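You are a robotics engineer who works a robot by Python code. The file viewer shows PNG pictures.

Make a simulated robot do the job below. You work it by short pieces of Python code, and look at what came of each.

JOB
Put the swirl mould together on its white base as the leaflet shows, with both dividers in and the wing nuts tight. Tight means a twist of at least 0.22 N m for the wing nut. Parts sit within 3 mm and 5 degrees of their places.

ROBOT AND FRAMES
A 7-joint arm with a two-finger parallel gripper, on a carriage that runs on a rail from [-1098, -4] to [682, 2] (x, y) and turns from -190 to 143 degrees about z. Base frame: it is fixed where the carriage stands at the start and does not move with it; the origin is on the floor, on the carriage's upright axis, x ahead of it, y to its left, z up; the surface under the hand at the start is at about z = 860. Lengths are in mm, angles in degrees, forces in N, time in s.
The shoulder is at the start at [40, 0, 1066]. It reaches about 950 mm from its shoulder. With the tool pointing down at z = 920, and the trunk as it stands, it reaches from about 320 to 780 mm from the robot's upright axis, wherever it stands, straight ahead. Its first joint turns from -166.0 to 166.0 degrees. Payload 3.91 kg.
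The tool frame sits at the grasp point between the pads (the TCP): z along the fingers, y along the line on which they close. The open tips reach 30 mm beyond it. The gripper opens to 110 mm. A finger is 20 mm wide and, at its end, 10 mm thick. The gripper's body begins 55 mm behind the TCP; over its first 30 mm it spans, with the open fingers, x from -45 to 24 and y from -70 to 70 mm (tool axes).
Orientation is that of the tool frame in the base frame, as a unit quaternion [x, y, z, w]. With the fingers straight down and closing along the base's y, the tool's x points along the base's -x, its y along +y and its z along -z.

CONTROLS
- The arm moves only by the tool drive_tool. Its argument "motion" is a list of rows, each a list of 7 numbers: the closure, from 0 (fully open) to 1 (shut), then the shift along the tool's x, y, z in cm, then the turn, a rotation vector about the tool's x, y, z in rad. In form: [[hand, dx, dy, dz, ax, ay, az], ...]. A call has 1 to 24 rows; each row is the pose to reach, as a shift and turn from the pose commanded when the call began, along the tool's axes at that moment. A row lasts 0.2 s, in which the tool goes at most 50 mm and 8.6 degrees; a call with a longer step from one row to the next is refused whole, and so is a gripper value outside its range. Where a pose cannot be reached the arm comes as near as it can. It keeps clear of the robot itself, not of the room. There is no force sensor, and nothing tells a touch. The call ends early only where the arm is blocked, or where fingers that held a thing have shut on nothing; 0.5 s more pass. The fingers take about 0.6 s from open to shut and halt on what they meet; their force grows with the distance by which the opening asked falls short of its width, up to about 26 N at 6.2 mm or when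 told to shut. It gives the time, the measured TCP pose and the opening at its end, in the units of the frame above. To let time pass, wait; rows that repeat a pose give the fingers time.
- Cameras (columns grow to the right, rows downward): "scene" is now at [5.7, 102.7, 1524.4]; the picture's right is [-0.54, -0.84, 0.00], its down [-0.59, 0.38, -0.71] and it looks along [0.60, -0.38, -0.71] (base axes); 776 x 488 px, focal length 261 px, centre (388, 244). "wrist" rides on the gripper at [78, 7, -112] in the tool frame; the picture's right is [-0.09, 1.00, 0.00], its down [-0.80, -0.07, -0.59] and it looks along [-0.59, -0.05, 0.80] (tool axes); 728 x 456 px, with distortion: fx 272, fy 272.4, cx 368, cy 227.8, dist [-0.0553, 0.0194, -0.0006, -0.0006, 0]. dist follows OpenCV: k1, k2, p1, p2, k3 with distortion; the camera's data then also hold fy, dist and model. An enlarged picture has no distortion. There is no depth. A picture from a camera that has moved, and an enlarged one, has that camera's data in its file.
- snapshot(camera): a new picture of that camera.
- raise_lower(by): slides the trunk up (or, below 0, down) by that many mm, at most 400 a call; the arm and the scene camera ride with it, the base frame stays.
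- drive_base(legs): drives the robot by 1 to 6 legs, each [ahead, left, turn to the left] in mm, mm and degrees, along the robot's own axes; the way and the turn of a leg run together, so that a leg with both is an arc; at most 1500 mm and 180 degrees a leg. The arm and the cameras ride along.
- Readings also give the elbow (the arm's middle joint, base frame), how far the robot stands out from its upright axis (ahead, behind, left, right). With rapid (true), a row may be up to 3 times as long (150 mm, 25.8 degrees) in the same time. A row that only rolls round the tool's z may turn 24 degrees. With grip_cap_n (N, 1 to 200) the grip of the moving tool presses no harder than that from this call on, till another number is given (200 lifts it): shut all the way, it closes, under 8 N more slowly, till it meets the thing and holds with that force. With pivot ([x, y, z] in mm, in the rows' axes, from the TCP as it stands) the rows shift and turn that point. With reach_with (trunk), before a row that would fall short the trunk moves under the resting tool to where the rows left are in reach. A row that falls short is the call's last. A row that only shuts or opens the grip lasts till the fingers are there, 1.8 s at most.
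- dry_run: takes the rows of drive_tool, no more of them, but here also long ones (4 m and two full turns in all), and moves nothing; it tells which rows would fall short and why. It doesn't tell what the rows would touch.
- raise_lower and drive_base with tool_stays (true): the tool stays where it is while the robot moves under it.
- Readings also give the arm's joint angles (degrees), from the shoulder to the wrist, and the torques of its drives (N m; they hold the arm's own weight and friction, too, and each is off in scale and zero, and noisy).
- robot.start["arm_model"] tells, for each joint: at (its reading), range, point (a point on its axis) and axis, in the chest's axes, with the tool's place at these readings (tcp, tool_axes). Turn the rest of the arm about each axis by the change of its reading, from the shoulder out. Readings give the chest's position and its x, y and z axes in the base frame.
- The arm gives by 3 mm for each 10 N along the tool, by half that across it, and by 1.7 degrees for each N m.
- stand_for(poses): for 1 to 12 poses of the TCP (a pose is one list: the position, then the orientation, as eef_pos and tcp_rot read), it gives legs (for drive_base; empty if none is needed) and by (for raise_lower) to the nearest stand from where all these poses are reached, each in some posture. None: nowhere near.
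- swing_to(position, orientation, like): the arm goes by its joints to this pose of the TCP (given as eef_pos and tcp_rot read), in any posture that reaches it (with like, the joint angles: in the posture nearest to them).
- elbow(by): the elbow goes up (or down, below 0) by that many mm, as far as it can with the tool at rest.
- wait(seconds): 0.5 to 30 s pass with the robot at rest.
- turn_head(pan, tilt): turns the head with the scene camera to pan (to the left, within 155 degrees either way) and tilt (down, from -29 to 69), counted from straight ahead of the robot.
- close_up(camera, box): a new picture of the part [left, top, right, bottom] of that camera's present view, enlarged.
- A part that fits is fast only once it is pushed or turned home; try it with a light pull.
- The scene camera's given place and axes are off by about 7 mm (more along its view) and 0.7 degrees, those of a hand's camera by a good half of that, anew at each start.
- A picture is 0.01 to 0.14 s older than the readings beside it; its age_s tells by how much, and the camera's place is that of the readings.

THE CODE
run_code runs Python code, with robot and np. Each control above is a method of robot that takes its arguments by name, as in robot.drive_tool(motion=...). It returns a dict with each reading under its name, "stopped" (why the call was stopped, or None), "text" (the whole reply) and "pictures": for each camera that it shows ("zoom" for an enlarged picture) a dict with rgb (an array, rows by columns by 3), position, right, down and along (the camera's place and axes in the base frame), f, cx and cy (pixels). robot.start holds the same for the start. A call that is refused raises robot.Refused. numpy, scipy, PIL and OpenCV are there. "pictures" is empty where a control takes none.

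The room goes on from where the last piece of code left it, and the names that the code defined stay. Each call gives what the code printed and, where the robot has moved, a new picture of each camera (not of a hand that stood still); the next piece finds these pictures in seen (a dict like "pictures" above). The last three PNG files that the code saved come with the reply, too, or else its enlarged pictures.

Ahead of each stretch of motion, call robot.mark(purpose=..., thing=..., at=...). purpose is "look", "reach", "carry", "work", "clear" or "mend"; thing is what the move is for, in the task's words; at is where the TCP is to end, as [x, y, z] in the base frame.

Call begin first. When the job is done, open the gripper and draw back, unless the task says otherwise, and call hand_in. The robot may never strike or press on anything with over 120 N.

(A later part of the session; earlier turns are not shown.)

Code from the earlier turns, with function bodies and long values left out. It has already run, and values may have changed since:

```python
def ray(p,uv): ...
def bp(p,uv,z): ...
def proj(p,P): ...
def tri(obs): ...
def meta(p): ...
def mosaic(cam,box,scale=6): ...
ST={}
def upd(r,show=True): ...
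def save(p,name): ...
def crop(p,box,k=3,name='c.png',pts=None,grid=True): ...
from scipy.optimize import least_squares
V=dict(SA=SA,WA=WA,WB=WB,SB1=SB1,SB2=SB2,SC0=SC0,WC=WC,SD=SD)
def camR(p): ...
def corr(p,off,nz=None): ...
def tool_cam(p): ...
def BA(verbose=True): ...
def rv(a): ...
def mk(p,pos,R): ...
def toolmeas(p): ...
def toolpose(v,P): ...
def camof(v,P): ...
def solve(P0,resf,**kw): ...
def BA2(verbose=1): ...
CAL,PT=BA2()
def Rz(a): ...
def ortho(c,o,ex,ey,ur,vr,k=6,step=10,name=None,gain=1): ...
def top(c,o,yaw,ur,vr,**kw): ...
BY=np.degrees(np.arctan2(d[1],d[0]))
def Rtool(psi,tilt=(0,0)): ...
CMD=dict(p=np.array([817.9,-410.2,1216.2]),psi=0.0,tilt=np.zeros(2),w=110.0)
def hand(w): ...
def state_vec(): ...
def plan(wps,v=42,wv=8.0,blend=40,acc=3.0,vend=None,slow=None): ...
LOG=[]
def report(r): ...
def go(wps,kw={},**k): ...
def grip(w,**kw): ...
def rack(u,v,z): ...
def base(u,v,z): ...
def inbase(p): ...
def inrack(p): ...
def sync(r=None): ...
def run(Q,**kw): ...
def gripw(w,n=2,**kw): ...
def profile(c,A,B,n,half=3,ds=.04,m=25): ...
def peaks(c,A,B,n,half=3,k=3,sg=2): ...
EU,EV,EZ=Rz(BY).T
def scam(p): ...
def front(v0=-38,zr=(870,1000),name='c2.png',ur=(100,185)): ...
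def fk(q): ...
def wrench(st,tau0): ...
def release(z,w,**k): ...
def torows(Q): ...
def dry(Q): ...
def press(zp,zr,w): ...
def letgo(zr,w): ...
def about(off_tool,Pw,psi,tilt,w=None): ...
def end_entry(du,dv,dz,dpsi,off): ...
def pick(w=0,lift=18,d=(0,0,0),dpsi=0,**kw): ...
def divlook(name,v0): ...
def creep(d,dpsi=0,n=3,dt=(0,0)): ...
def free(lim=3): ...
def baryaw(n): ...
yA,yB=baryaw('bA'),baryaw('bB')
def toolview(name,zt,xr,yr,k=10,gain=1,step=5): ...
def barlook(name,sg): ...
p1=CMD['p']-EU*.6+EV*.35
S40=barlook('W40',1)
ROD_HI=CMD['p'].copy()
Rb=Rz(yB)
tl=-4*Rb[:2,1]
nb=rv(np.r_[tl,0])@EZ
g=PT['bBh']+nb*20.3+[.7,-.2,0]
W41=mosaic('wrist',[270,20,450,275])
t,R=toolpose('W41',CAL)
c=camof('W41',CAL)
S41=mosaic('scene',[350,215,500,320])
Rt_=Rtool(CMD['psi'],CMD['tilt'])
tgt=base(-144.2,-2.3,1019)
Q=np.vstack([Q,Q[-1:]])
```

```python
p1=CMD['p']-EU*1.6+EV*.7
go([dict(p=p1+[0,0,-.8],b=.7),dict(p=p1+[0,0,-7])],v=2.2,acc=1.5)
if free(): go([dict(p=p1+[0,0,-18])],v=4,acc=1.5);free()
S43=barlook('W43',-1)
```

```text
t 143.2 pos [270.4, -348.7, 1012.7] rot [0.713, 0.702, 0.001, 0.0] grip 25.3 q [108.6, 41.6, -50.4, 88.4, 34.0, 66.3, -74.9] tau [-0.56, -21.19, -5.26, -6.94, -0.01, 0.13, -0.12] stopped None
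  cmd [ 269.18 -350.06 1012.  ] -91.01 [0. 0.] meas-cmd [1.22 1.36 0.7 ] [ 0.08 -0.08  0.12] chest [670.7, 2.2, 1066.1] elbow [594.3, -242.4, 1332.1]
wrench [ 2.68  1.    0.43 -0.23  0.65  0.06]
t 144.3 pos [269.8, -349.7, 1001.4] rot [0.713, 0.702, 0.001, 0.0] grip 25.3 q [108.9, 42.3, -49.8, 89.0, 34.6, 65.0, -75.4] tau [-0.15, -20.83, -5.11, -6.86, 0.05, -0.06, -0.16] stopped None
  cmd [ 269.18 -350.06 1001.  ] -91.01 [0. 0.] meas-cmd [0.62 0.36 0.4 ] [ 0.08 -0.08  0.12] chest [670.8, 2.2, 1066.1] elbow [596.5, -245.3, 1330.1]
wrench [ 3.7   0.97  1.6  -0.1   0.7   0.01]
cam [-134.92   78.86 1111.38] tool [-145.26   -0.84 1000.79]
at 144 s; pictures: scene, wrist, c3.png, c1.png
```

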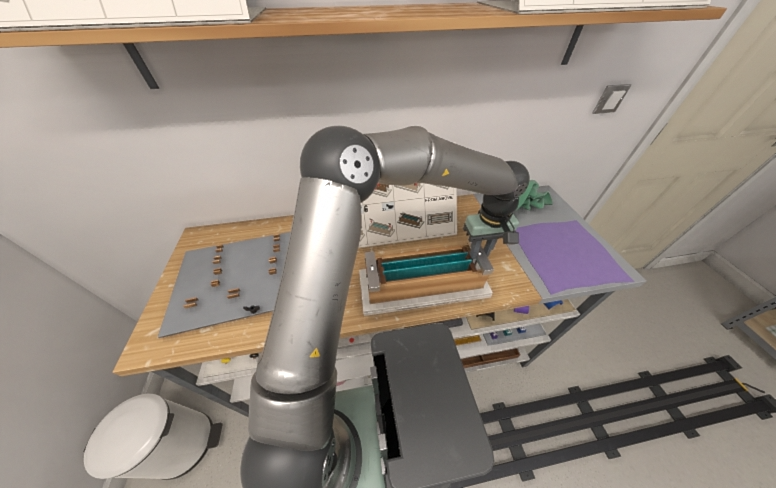

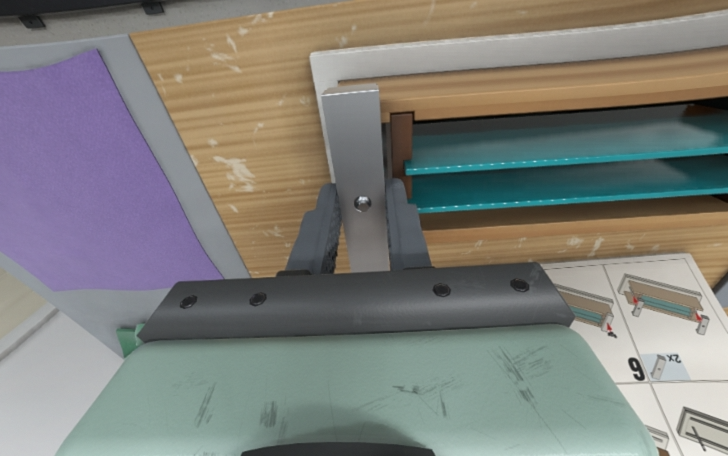

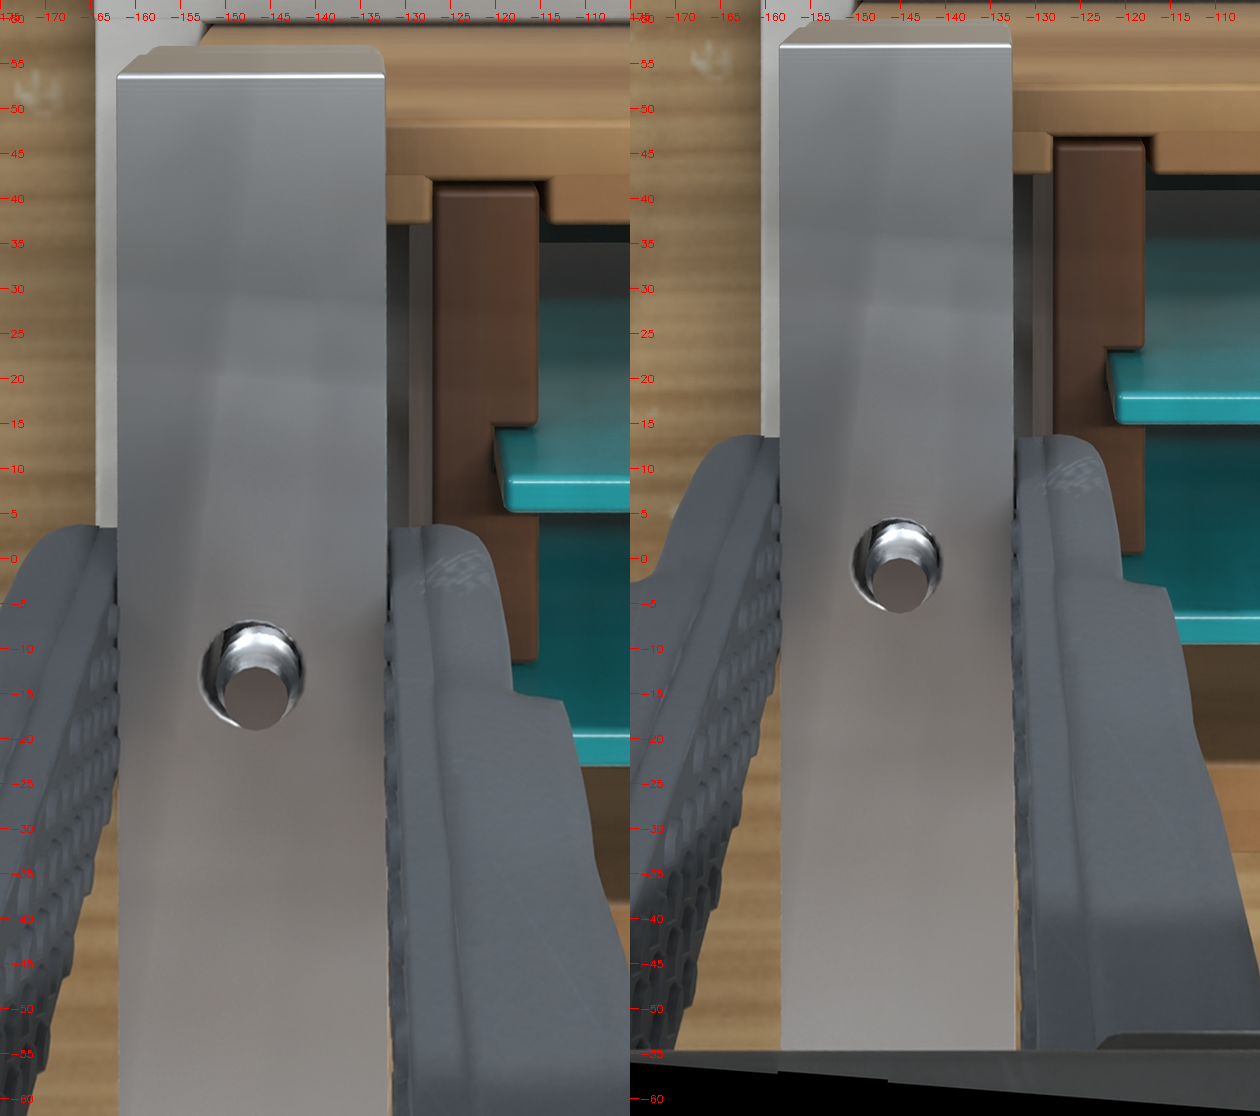

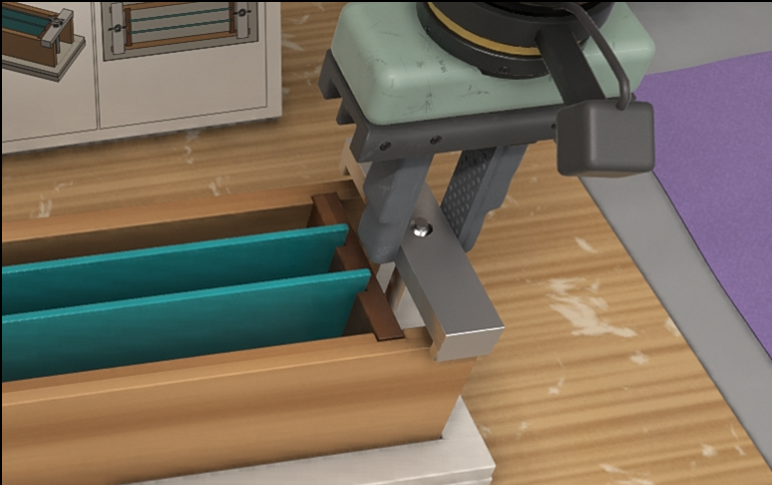

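```python
TAU0=np.mean([l[1]['joint torques'] for l in LOG[-2:]],0)
p1=CMD['p']-EV*.15
go([dict(p=p1+[0,0,-5.5])],v=2.5,acc=1.5)
if free():
    robot.mark(purpose='work',thing='second clamp bar',at=np.r_[CMD['p'][:2],992].tolist())
    press(988.5,0,0)
S44=barlook('W44',-1)
a=ortho(scam(S41),base(0,57.7,0),-EU,EZ,(-185,-100),(935,985),k=10,step=5)
b=ortho(scam(S44),base(0,57.7,0),-EU,EZ,(100,185),(935,985),k=10,step=5);save(np.hstack([a,b]),'c2.png')
```

```text
t 145.5 pos [269.2, -350.5, 994.4] rot [0.713, 0.702, 0.001, 0.0] grip 25.3 q [109.1, 42.8, -49.4, 89.3, 34.9, 64.3, -75.6] tau [-1.04, -21.18, -5.23, -6.43, 0.03, -0.07, -0.14] stopped None
  cmd [ 269.17 -350.21  995.5 ] -91.01 [0. 0.] meas-cmd [ 0.03 -0.29 -1.1 ] [ 0.08 -0.08  0.12] chest [670.7, 2.2, 1066.1] elbow [592.3, -250.1, 1326.7]
wrench [-3.14 -1.28  0.32  0.29 -0.74  0.  ]
t 146.3 pos [270.0, -348.9, 992.6] rot [0.712, 0.702, 0.002, -0.001] grip 25.3 q [109.2, 43.1, -49.3, 89.3, 34.9, 64.2, -75.5] tau [0.21, -17.39, -3.49, -4.61, 0.07, -0.22, -0.27] stopped None
  cmd [ 269.17 -350.21  988.5 ] -91.01 [0. 0.] meas-cmd [0.83 1.31 4.1 ] [ 0.24 -0.08  0.2 ] chest [671.0, 2.4, 1066.3] elbow [589.7, -248.9, 1325.7]
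pressed [ 0.4  -0.92  8.48  0.36 -0.13 -0.13]
cam [-134.48   79.23 1103.6 ] tool [-144.72   -0.18  992.78]
at 146 s; pictures: scene, wrist, c3.png, c1.png, c2.png
```

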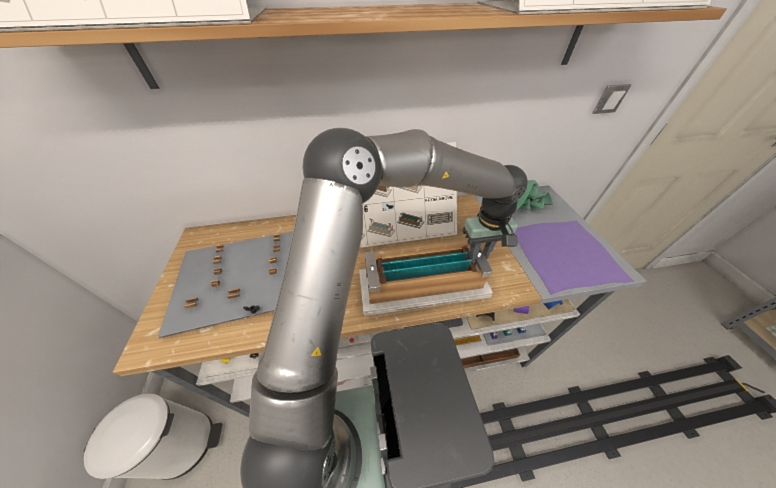

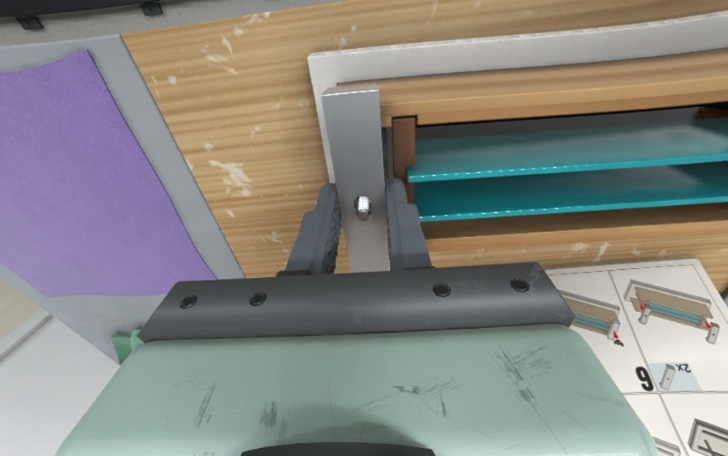

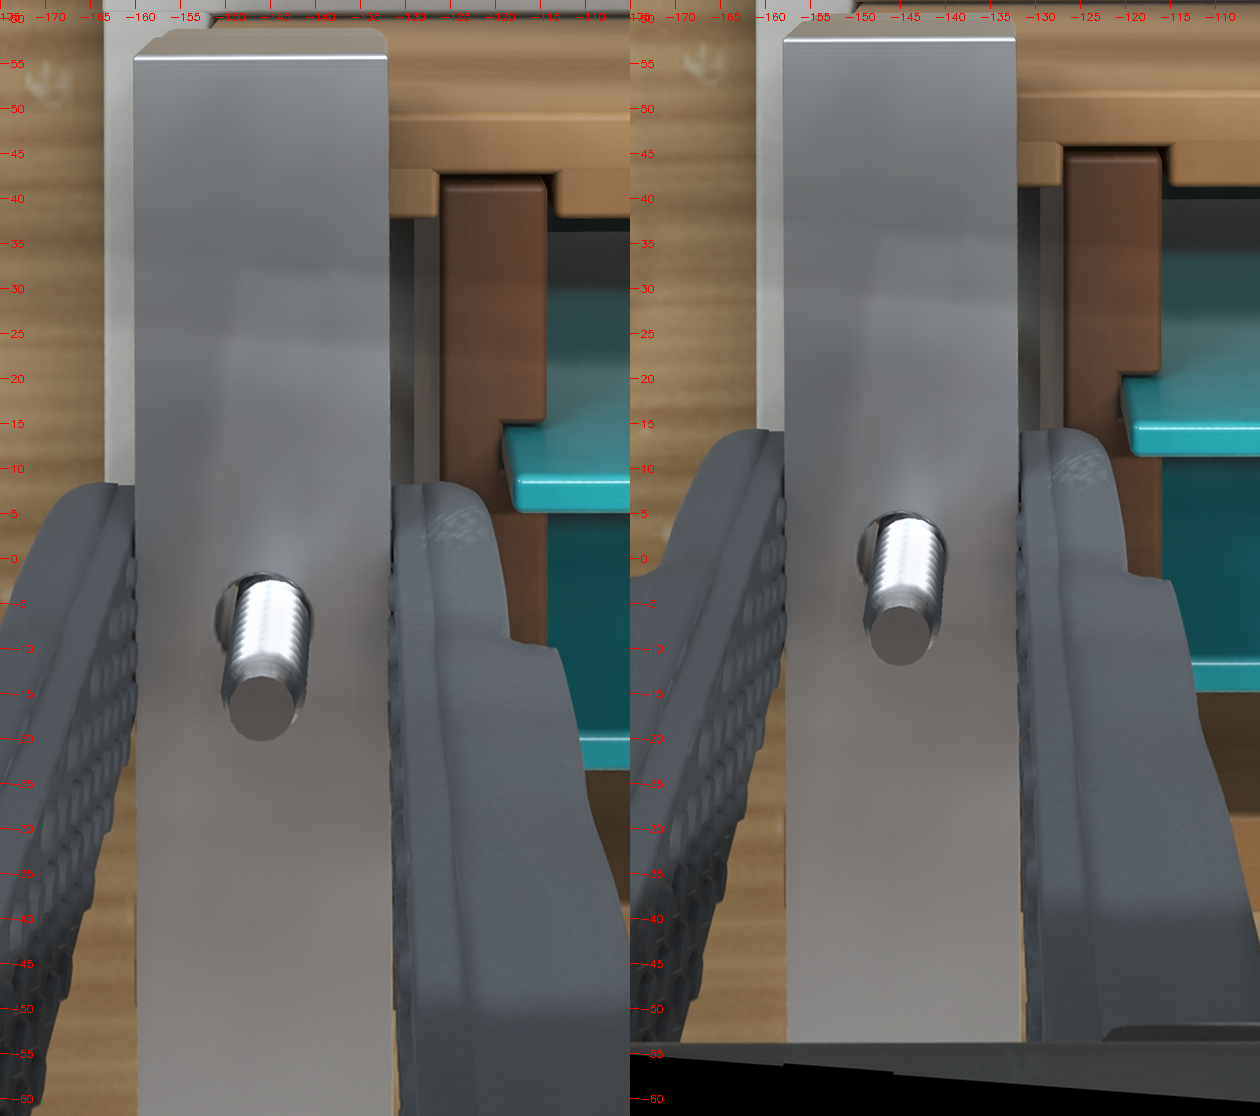

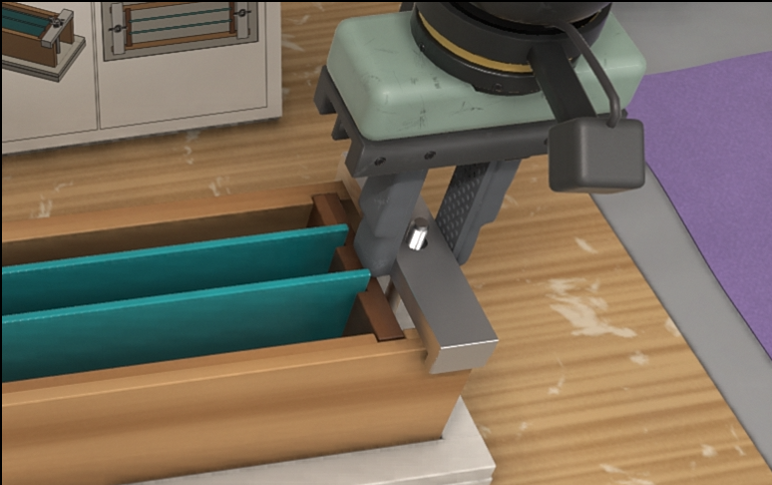

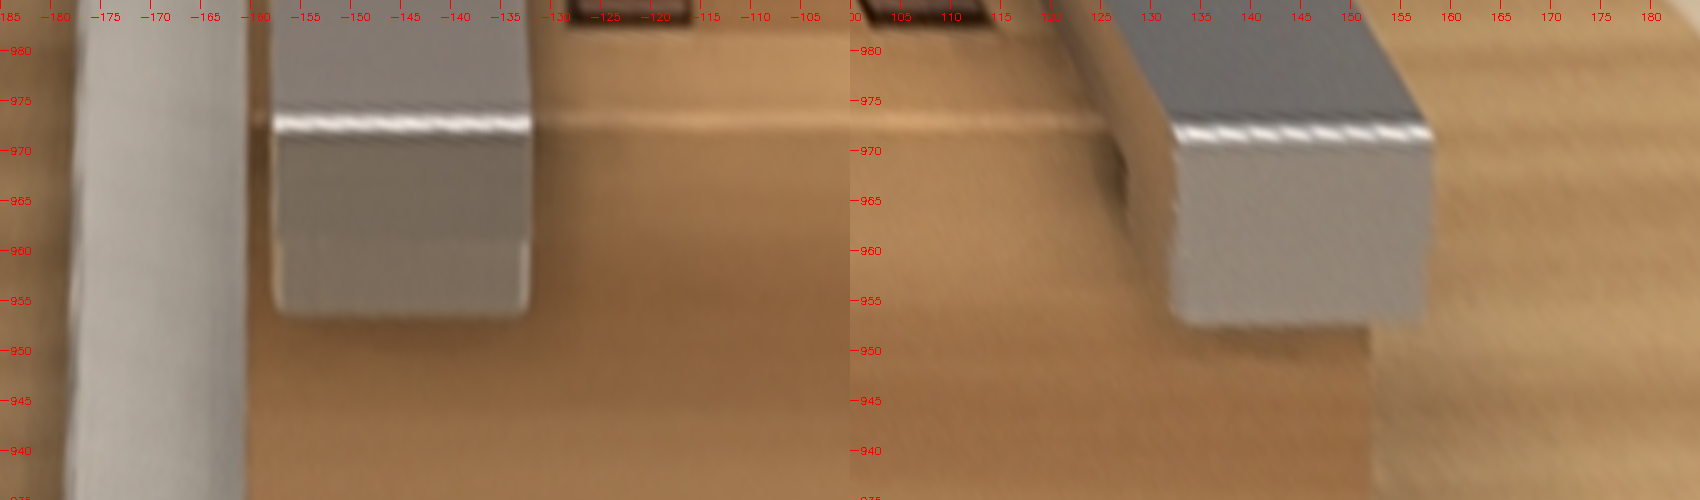

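```python
ROD_LO=CMD['p'].copy();print(inbase(ROD_LO),inbase(ROD_HI))
robot.mark(purpose='clear',thing='second clamp bar',at=np.r_[CMD['p'][:2],1040].tolist())
letgo(992.3,31)
g=np.r_[PT['nB'][:2]+[-.2,0],896.8]
robot.mark(purpose='reach',thing='first wing nut',at=g.tolist())
Q=plan([dict(p=np.r_[CMD['p'][:2],1050],b=25),dict(p=[640,-351,1045],psi=-35,b=80),dict(p=g+[0,0,85],psi=-5.5,w=36,b=35),dict(p=g)],v=44,wv=8.2,acc=3.5)
if dry(Q): run(Q)
def circ(c,o,ex,ey,r0,angs,half=1.5):
    """circle fit on a plane; gives centre (in ex, ey), radius, rms"""
    pts=[]
    for a in np.radians(angs):
        n=ex*np.cos(a)+ey*np.sin(a);tg=-ex*np.sin(a)+ey*np.cos(a)
        pk=peaks(c,o+n*r0-tg*.3,o+n*r0+tg*.3,n,half=half,k=1)
        if pk: pts.append((r0+pk[0][0])*np.array([np.cos(a),np.sin(a)]))
    pts=np.array(pts);so=least_squares(lambda x:np.linalg.norm(pts-x[:2],axis=1)-x[2],[0,0,r0],loss='cauchy',f_scale=.1)
    return np.r_[so.x,np.median(np.abs(so.fun))]
def nutlook(name,zt=17.5):
    W=mosaic('wrist',[300,140,421,260]);V[name]=W;t,R=toolpose(name,CAL);c=camof(name,CAL)
    im=toolview(name,zt,(-35,35),(-25,25),k=16,gain=1.8);save(im,'c3.png')
    h=circ(c,t+R@[0,0,zt],R[:,0],R[:,1],4.2,np.arange(0,360,10),half=2.2)
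    h2=circ(c,t+R@[h[0],h[1],zt],R[:,0],R[:,1],4.2,np.arange(0,360,10),half=.7);h2[:2]+=h[:2]
    o=circ(c,t+R@[h2[0],h2[1],zt],R[:,0],R[:,1],9,np.r_[30:151:6,210:331:6],half=.7);o[:2]+=h2[:2]
    print('hole (tool x,y,r,res)',h2,'hub',o)
nutlook('W45')
S45=mosaic('scene',[350,215,500,320]);save(S45,'c1.png')
```

```text
[-145.8    -1.75  988.5 ] [143.95  -1.35 989.  ]
t 147.1 pos [269.5, -349.8, 992.7] rot [0.713, 0.701, -0.001, 0.0] grip 31.4 q [109.2, 42.9, -49.2, 89.4, 34.9, 64.2, -75.6] tau [-0.72, -21.27, -5.22, -6.12, 0.07, -0.06, -0.16] stopped None
  cmd [ 269.17 -350.21  992.3 ] -91.01 [0. 0.] meas-cmd [0.33 0.41 0.4 ] [-0.08  0.08  0.04] chest [670.8, 2.3, 1066.1] elbow [592.2, -250.5, 1326.9]
21 rows; every row is in reach
t 151.8 pos [887.5, -347.4, 898.6] rot [0.049, 0.999, 0.0, 0.001] grip 34.5 q [44.1, 24.8, -21.8, 127.7, 18.2, 30.3, -74.3] tau [-0.65, -15.33, -0.77, -3.84, -0.03, 0.16, -0.08] stopped None
  cmd [ 887.9 -349.2  896.8] -5.5 [0. 0.] meas-cmd [-0.4  1.8  1.8] [-0.01 -0.11 -0.12] chest [670.3, 1.5, 1064.9] elbow [839.2, -140.8, 1395.4]
hole (tool x,y,r,res) [ 0.15 -0.5   4.28  0.01] hub [ 0.17 -0.5   8.93  0.02]
at 152 s; pictures: scene, wrist, c3.png, c1.png
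```

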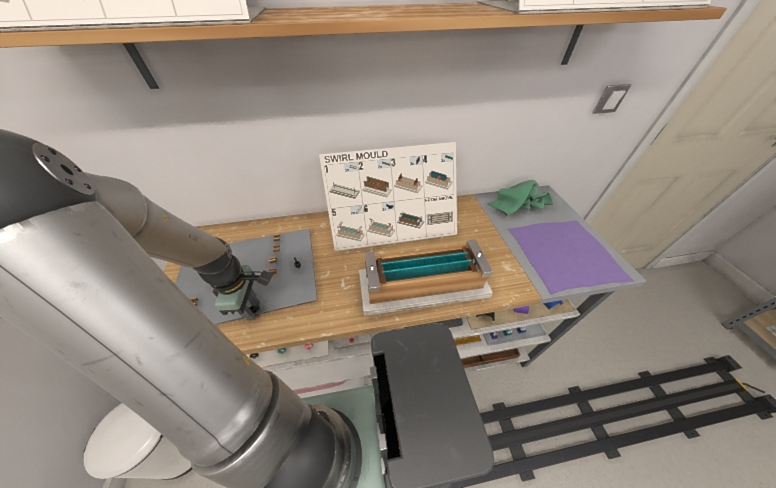

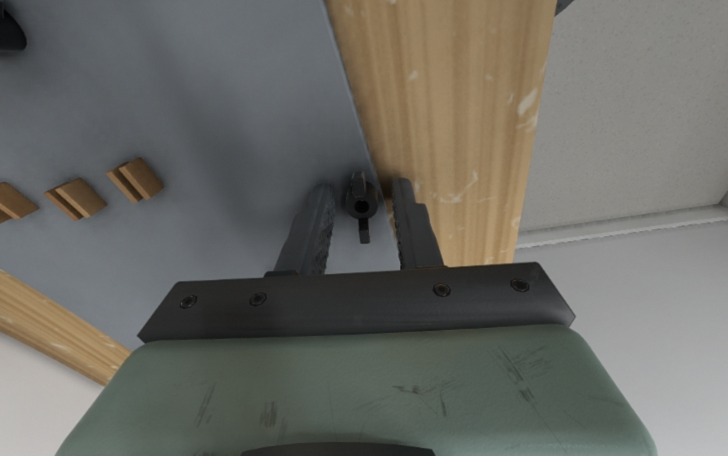

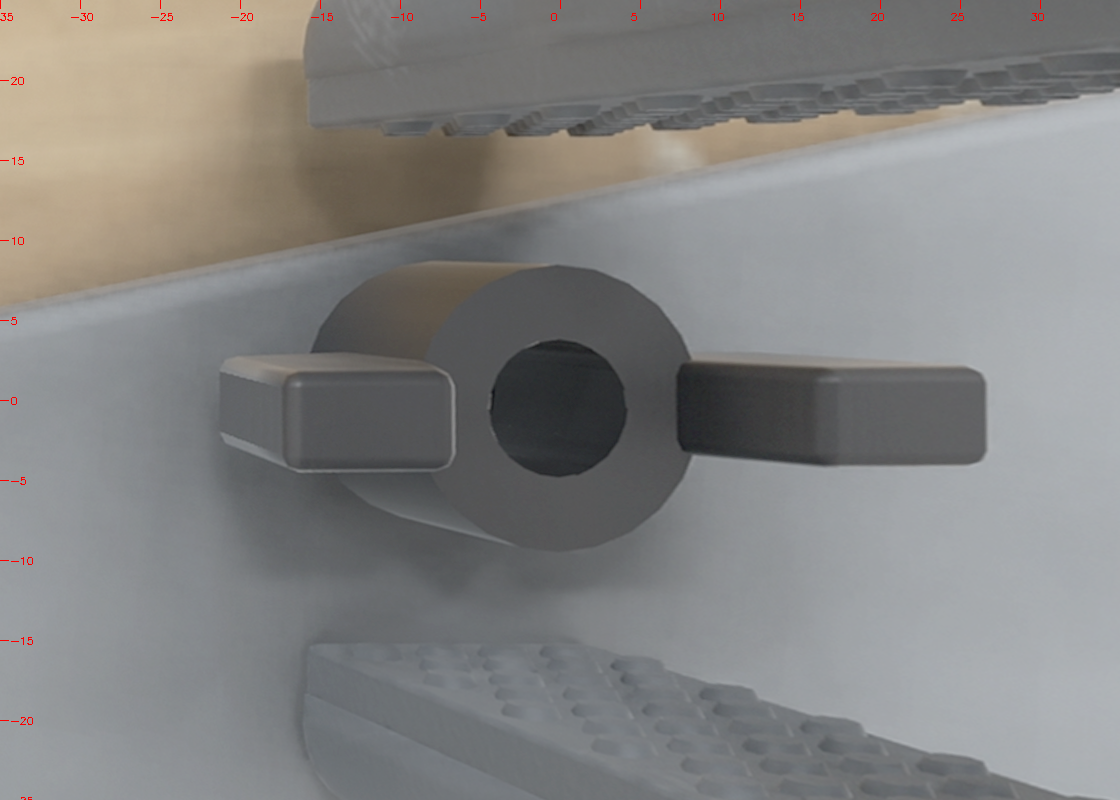

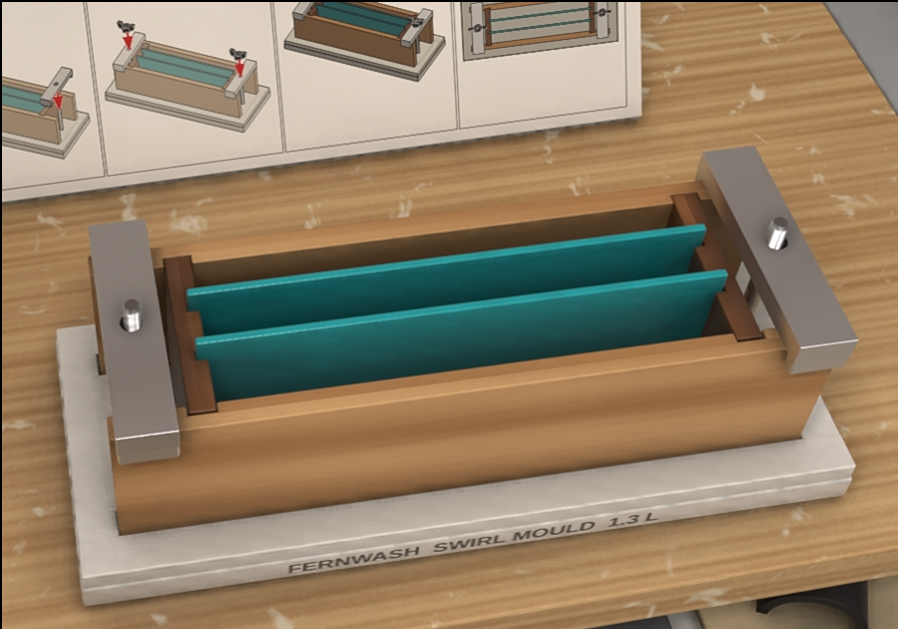

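```python
Rt_=Rtool(CMD['psi'],CMD['tilt'])
robot.mark(purpose='carry',thing='first wing nut',at=base(-145,-2,1014).tolist())
pick(d=Rt_@[.45,-.4,0],lift=18)
assert 15<ST['grip_width']<19
tgt=base(-145,-2,1036)
Q=plan([dict(p=np.r_[CMD['p'][:2],1055],b=70),dict(p=base(-145,-2,1058),psi=-6,b=40),dict(p=tgt)],v=42,wv=8,acc=4)
Q=np.vstack([Q,Q[-1:]]);print(Q[:,:3])
if dry(Q): run(Q)
TAU0=np.array(ST['joint torques'])
nutlook('W46')
t,R=toolpose('W46',CAL);print(inbase(t))
save(np.vstack([toolview('W46',t[2]-983.5,(-45,25),(-20,20),k=16,gain=1.3),toolview('W46',t[2]-972.3,(-45,25),(-20,20),k=16,gain=1.3)]),'c2.png')
S46=mosaic('scene',[410,205,539,286]);save(S46,'c1.png')
```

```text
t 154.5 pos [888.7, -349.8, 916.5] rot [0.049, 0.999, 0.0, 0.001] grip 16.9 q [42.9, 22.5, -23.2, 127.1, 16.2, 33.1, -72.6] tau [-0.77, -15.18, -1.28, -4.69, 0.03, 0.08, -0.15] stopped None
  cmd [ 887.41 -349.56  914.8 ] -5.5 [0. 0.] meas-cmd [ 1.29 -0.24  1.7 ] [-0.01 -0.11 -0.12] chest [670.3, 1.5, 1064.9] elbow [832.9, -131.1, 1402.6]
[[ 887.41 -349.56  920.98]
 [ 887.41 -349.56  937.25]
 [ 887.41 -349.56  963.68]
 [ 886.48 -349.56 1000.21]
 [ 870.15 -349.58 1037.34]
 [ 833.29 -349.64 1054.24]
 [ 792.04 -349.7  1055.46]
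 [ 750.74 -349.76 1055.66]
 [ 709.44 -349.82 1055.86]
 [ 668.15 -349.88 1056.07]
 [ 626.85 -349.94 1056.27]
 [ 585.55 -350.   1056.47]
 [ 544.25 -350.07 1056.67]
 [ 502.96 -350.13 1056.87]
 [ 461.66 -350.19 1057.07]
 [ 420.36 -350.25 1057.27]
 [ 379.06 -350.31 1057.47]
 [ 337.78 -350.37 1057.67]
 [ 301.82 -350.43 1057.72]
 [ 276.41 -350.46 1054.02]
 [ 269.97 -350.47 1041.5 ]
 [ 269.97 -350.47 1036.  ]
 [ 269.97 -350.47 1036.  ]]
23 rows; every row is in reach
t 159.2 pos [269.6, -351.1, 1036.1] rot [0.052, 0.999, 0.002, 0.001] grip 16.9 q [111.5, 38.3, -45.7, 86.3, 28.6, 67.9, -156.0] tau [-1.19, -21.48, -4.57, -6.38, -0.01, -0.12, -0.09] stopped None
  cmd [ 269.97 -350.47 1036.  ] -6.0 [0. 0.] meas-cmd [-0.37 -0.63  0.1 ] [ 0.22 -0.13  0.04] chest [671.1, 2.3, 1067.0] elbow [590.9, -228.6, 1347.5]
hole (tool x,y,r,res) [-0.35 -0.14  4.31  0.02] hub [-0.37 -0.14  8.95  0.04]
[-146.03   -1.5  1036.31]
at 159 s; pictures: scene, wrist, c3.png, c2.png, c1.png
```

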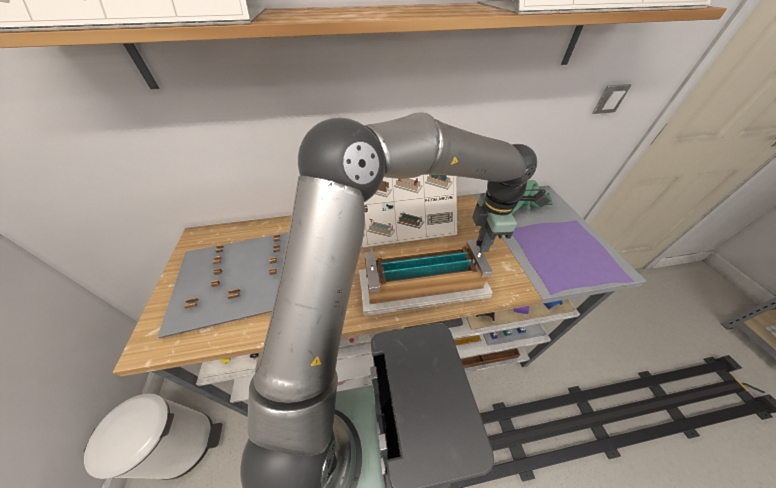

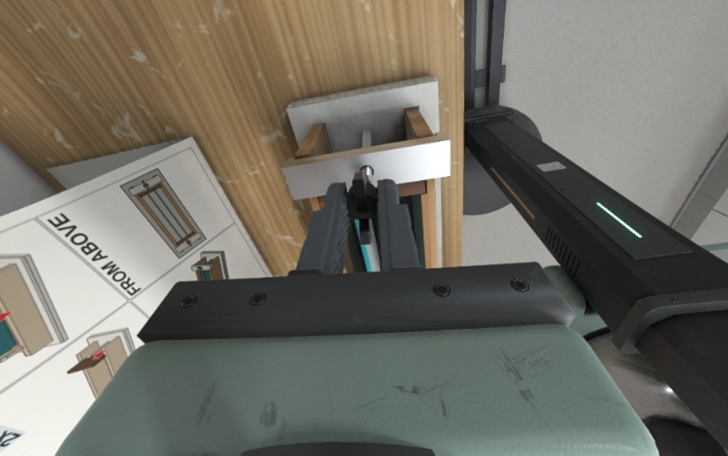

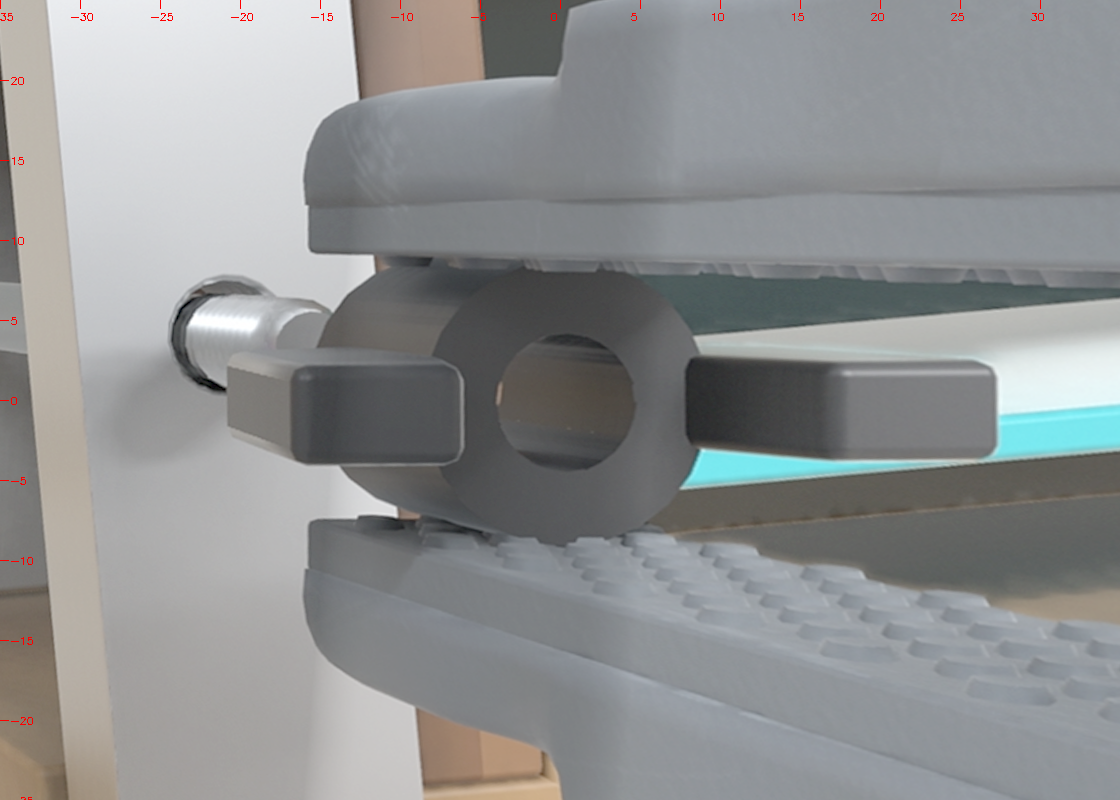

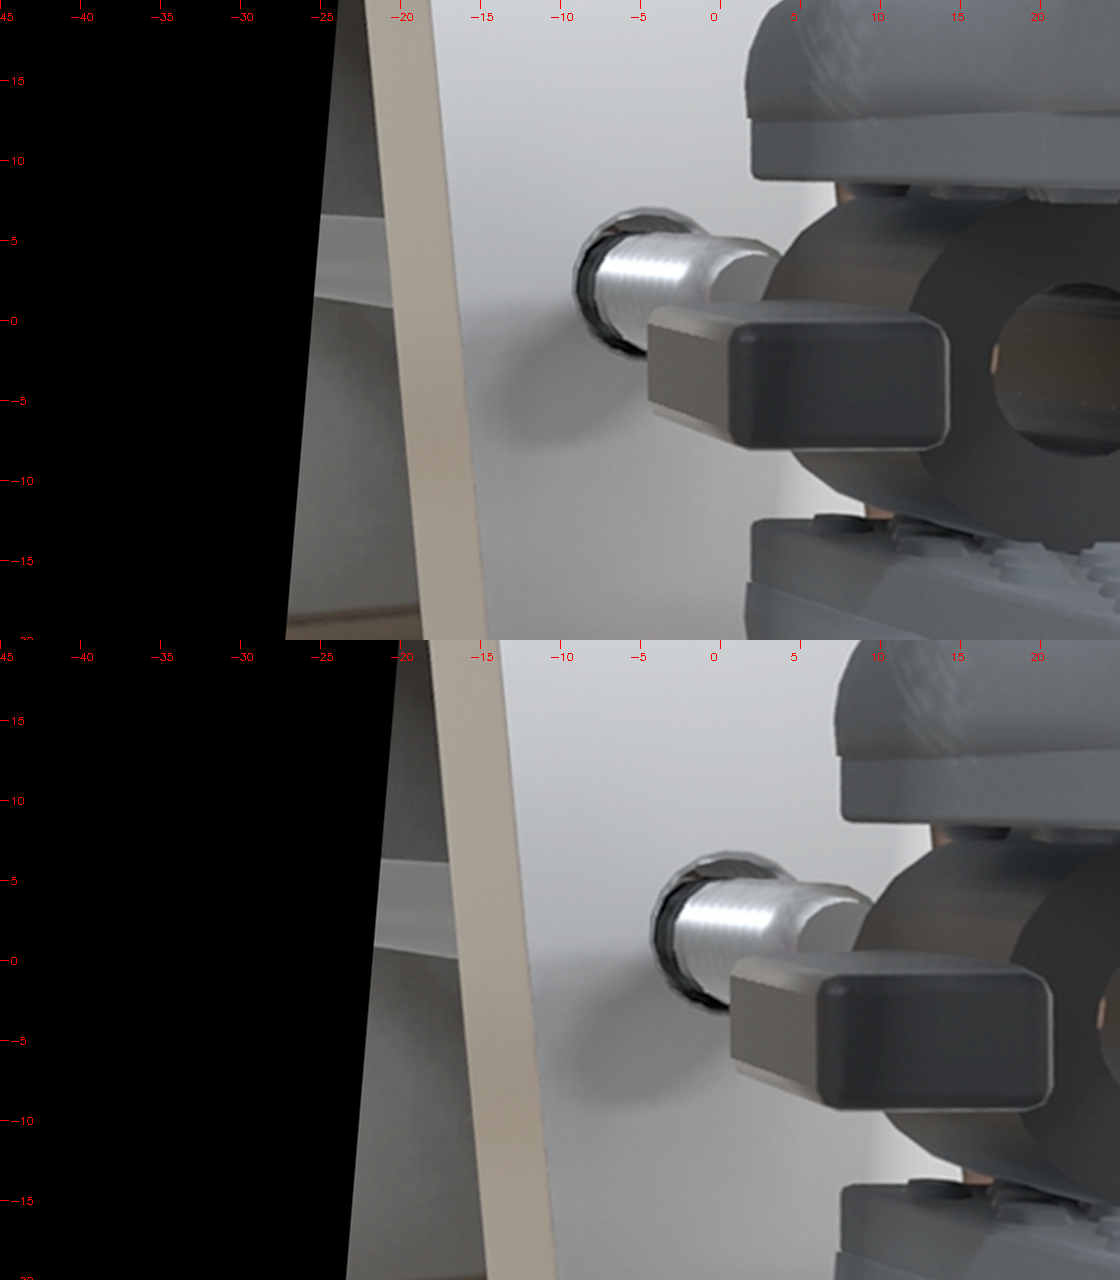

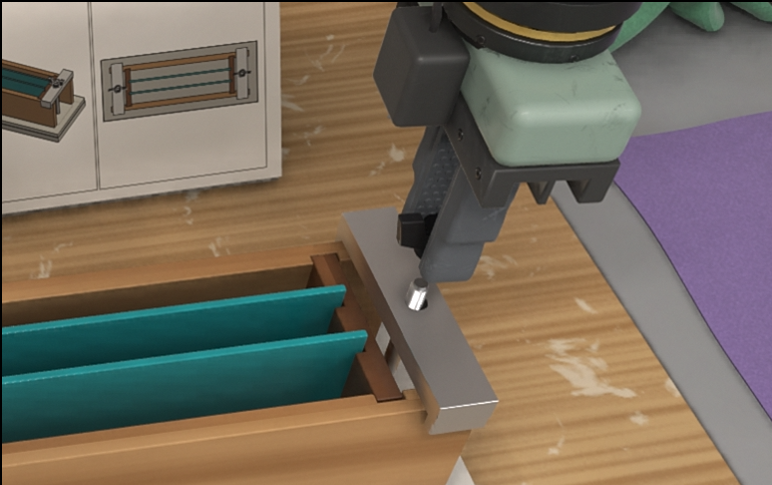

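```python
def barfit(name,sg,take=True):
    """true height of the tool over the bar, from the bar's length; bar centre in tool axes"""
    if take: V[name]=mosaic('wrist',[250,70,480,275])
    c=camof(name,CAL);t,R=toolpose(name,CAL);z=972.3;u0=sg*144.5;v0=0
    for it in range(3):
        e=[]
        for s_ in(-1,1):
            pk=peaks(c,base(u0-6,v0+s_*57.7,z),base(u0+6,v0+s_*57.7,z),EV,half=3 if it==0 else .6,k=1);e.append(s_*57.7+v0+pk[0][0])
        h=c['position'][2]-z;k=115.4/(e[1]-e[0]);cb=inbase(c['position'])
        z=c['position'][2]-h*k;v0=cb[1]+(np.mean(e)-cb[1])*k
    print('bar top seen at z',round(z,2),'tool above bar',round(t[2]-z,2),'v0',round(v0,2));return t[2]-z
H=barfit('W47',-1)
save(np.vstack([toolview('W47',H-11.2,(-15,15),(-10,10),k=30,gain=1.3,step=1),toolview('W47',H,(-15,15),(-10,10),k=30,gain=1.3,step=1)]),'c2.png')
top(camof('W47',CAL),base(0,0,toolpose('W47',CAL)[0][2]-H),BY,(-175,-105),(-65,65),k=8,step=5,name='c1.png')
```

```text
bar top seen at z 971.63 tool above bar 64.67 v0 0.13
at 159 s; pictures: c2.png, c1.png
```

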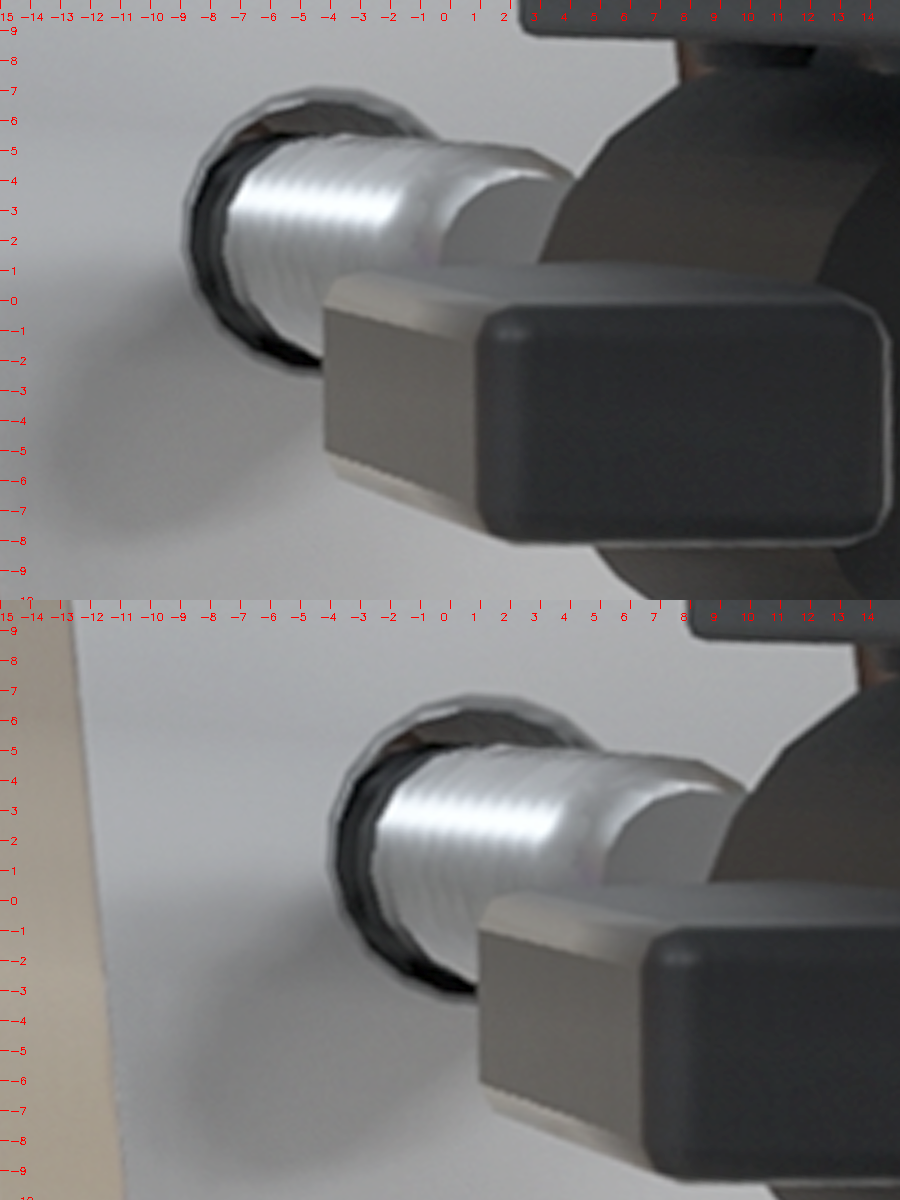

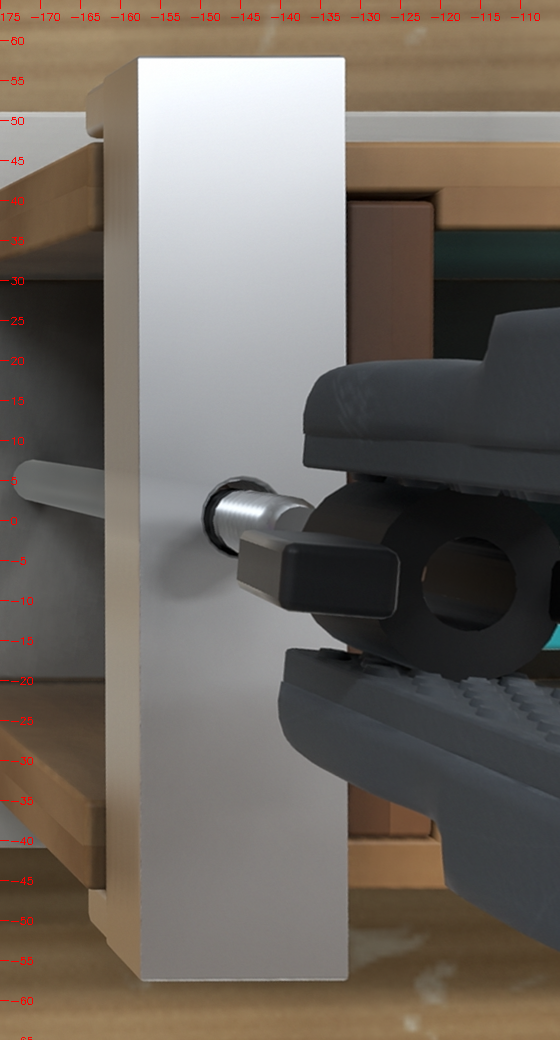

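```python
def barpos(name,sg,take=True,box=[230,70,500,275]):
    """tool position relative to the bar's top centre (u,v,z), from its ends and long edges"""
    if take: V[name]=mosaic('wrist',box)
    c=camof(name,CAL);t,R=toolpose(name,CAL);x=np.array([sg*144.6,0,972,0.])
    segs=[((-9,s*57.7),(-2,s*57.7),1) for s in(-1,1)]+[((2,s*57.7),(9,s*57.7),1) for s in(-1,1)]+[((s*13,v-4),(s*13,v+4),0) for s in(-1,1) for v in(-52,-44,44,52)]
    def P(x,a): return base(x[0],x[1],x[2])+Rz(BY+x[3])@[a[0],a[1],0]
    for half in (2.5,1,.5):
        obs=[]
        for a,b,ax in segs:
            n=(EU,EV)[ax];m=(P(x,a)+P(x,b))/2;uv=proj(c,m)[0]
            d=R.T@(m-c['position'])
            if not(15<uv[0]<c['rgb'].shape[1]-15 and 15<uv[1]<c['rgb'].shape[0]-15) or -d[0]/d[2]>.98: continue
            pk=peaks(c,P(x,a),P(x,b),n,half=half,k=1)
            if pk and pk[0][1]>40: obs.append((a,ax,m+n*pk[0][0]-c['position']))
        def res(x):
            r=[]
            for a,ax,d in obs:
                q=c['position']+d*(x[2]-c['position'][2])/d[2];r.append((Rz(BY+x[3]).T@(q-base(*x[:3])))[ax]-a[ax])
            return np.r_[r,(x[2]-971.7)*.03]
        so=least_squares(res,x,loss='cauchy',f_scale=.15);x=so.x
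    def rel(off): return inbase(t+R@off)-x[:3]
    print('bar',x,'n',len(obs),'res',np.abs(so.fun).max().round(2),'| tool axis at tips rel bar',rel([0,0,31.5]));return rel
rel=barpos('W47',-1,False);RODB=rel([-1.95,1.25,H]);print('rod rel bar',RODB)
Rt_=Rtool(CMD['psi'],CMD['tilt'])
p1=CMD['p']+Rt_@[-1.6,1.4,0]
go([dict(p=p1+[0,0,-5],b=3),dict(p=p1+[0,0,-19.5])],v=6,acc=2)
rel=barpos('W48',-1);print('nut-rod',rel([-.36,-.14,31.5])-RODB)
save(toolview('W48',31.5,(-35,35),(-25,25),k=16,gain=1.5),'c3.png')
```

```text
bar [-144.69    0.13  971.61    0.16] n 12 res 0.1 | tool axis at tips rel bar [-1.27 -1.5  33.2 ]
rod rel bar [ 0.85 -0.29  0.03]
t 160.7 pos [271.1, -348.7, 1016.4] rot [0.053, 0.999, 0.002, 0.001] grip 16.9 q [111.7, 39.1, -44.8, 88.2, 29.4, 65.2, -156.7] tau [-0.58, -20.87, -4.21, -6.63, 0.04, -0.08, -0.1] stopped None
  cmd [ 271.71 -349.25 1016.5 ] -6.0 [0. 0.] meas-cmd [-0.61  0.55 -0.1 ] [ 0.22 -0.13 -0.07] chest [671.0, 2.4, 1067.0] elbow [590.9, -228.6, 1346.3]
bar [-144.18   -0.5   970.68    0.05] n 12 res 0.19 | tool axis at tips rel bar [ 0.28  0.04 13.42]
nut-rod [-0.22  0.16 13.39]
at 161 s; pictures: scene, wrist, c3.png
```

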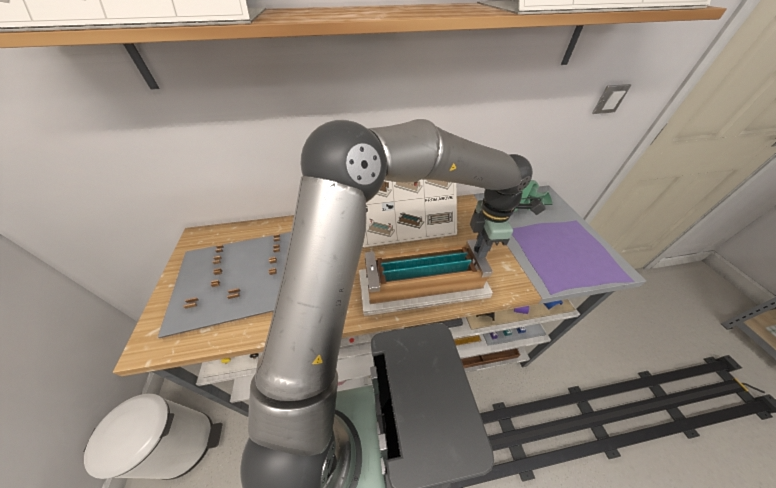

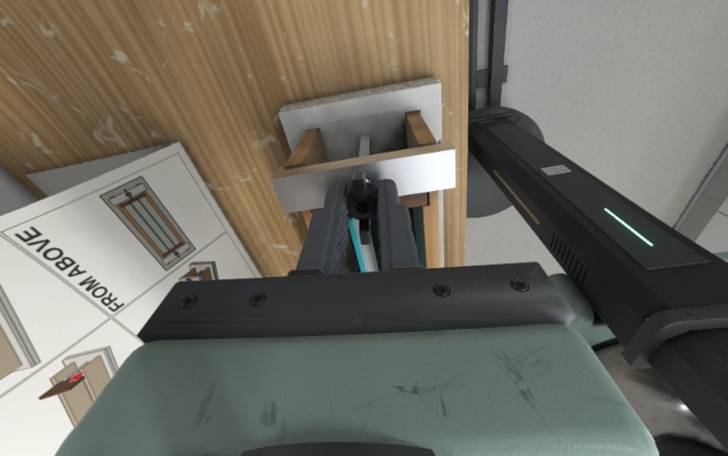

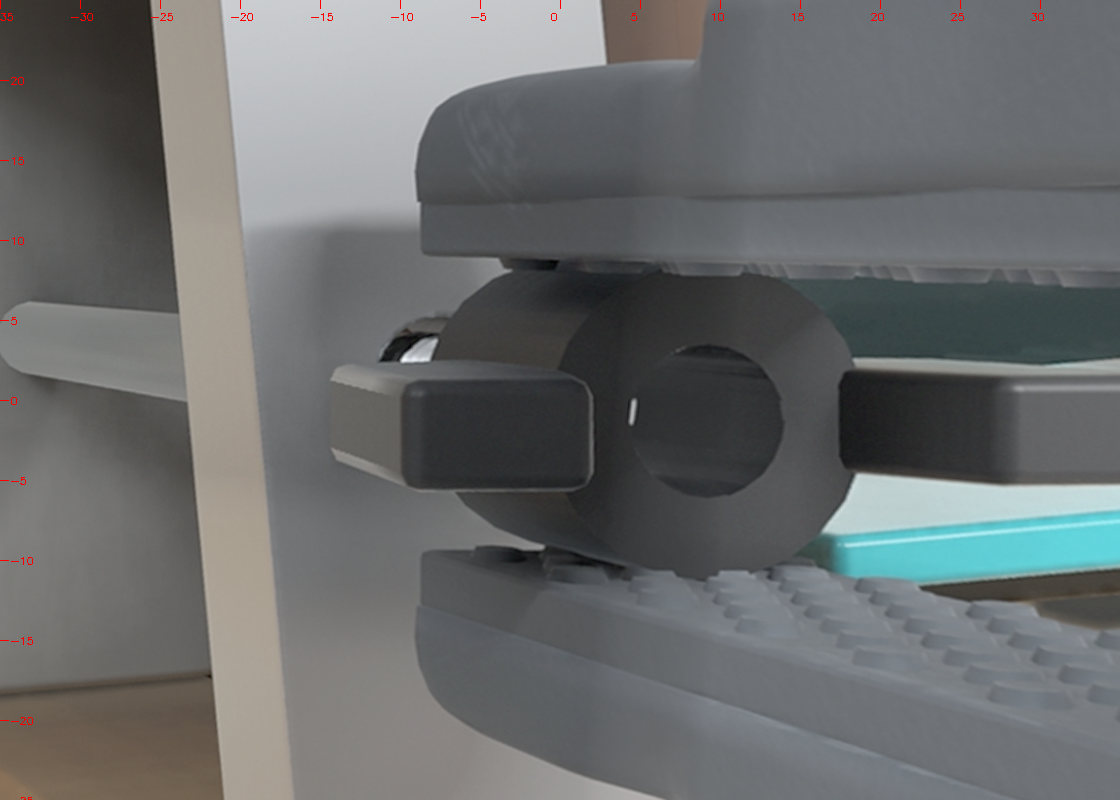

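```python
TAU0=np.array(ST['joint torques'])
p1=CMD['p']+EU*.15-EV*.1
go([dict(p=p1+[0,0,-5.5])],v=2,acc=1.5);free()
rel=barpos('W49',-1);print('nut-rod',rel([-.36,-.14,31.5])-RODB)
def nutfit(name,zt=17.5):
    t,R=toolpose(name,CAL);c=camof(name,CAL)
    h=circ(c,t+R@[0,0,zt],R[:,0],R[:,1],4.3,np.arange(0,360,10),half=2.2)
    h2=circ(c,t+R@[h[0],h[1],zt],R[:,0],R[:,1],4.3,np.arange(0,360,10),half=.7);h2[:2]+=h[:2]
    print('hole (tool x,y,r,res)',h2);return h2
nutfit('W49')
save(toolview('W49',17.5,(-35,35),(-25,25),k=16,gain=1.5),'c3.png')
```

```text
t 161.9 pos [271.0, -348.9, 1011.5] rot [0.053, 0.999, 0.002, 0.001] grip 16.9 q [111.7, 39.4, -44.6, 88.5, 29.5, 64.6, -156.7] tau [-1.51, -21.4, -4.25, -5.99, 0.18, 0.22, -0.07] stopped None
  cmd [ 271.86 -349.35 1011.  ] -6.0 [0. 0.] meas-cmd [-0.86  0.45  0.5 ] [ 0.22 -0.13 -0.07] chest [671.0, 2.4, 1067.0] elbow [587.2, -231.6, 1340.3]
wrench [-4.07 -1.6  -0.48  0.37 -0.51  0.04]
bar [-144.49    0.68  971.18    0.09] n 12 res 0.23 | tool axis at tips rel bar [ 0.34 -0.64  8.93]
nut-rod [-0.17 -0.52  8.9 ]
hole (tool x,y,r,res) [-0.38 -0.12  4.3   0.02]
at 162 s; pictures: scene, wrist, c3.png
```

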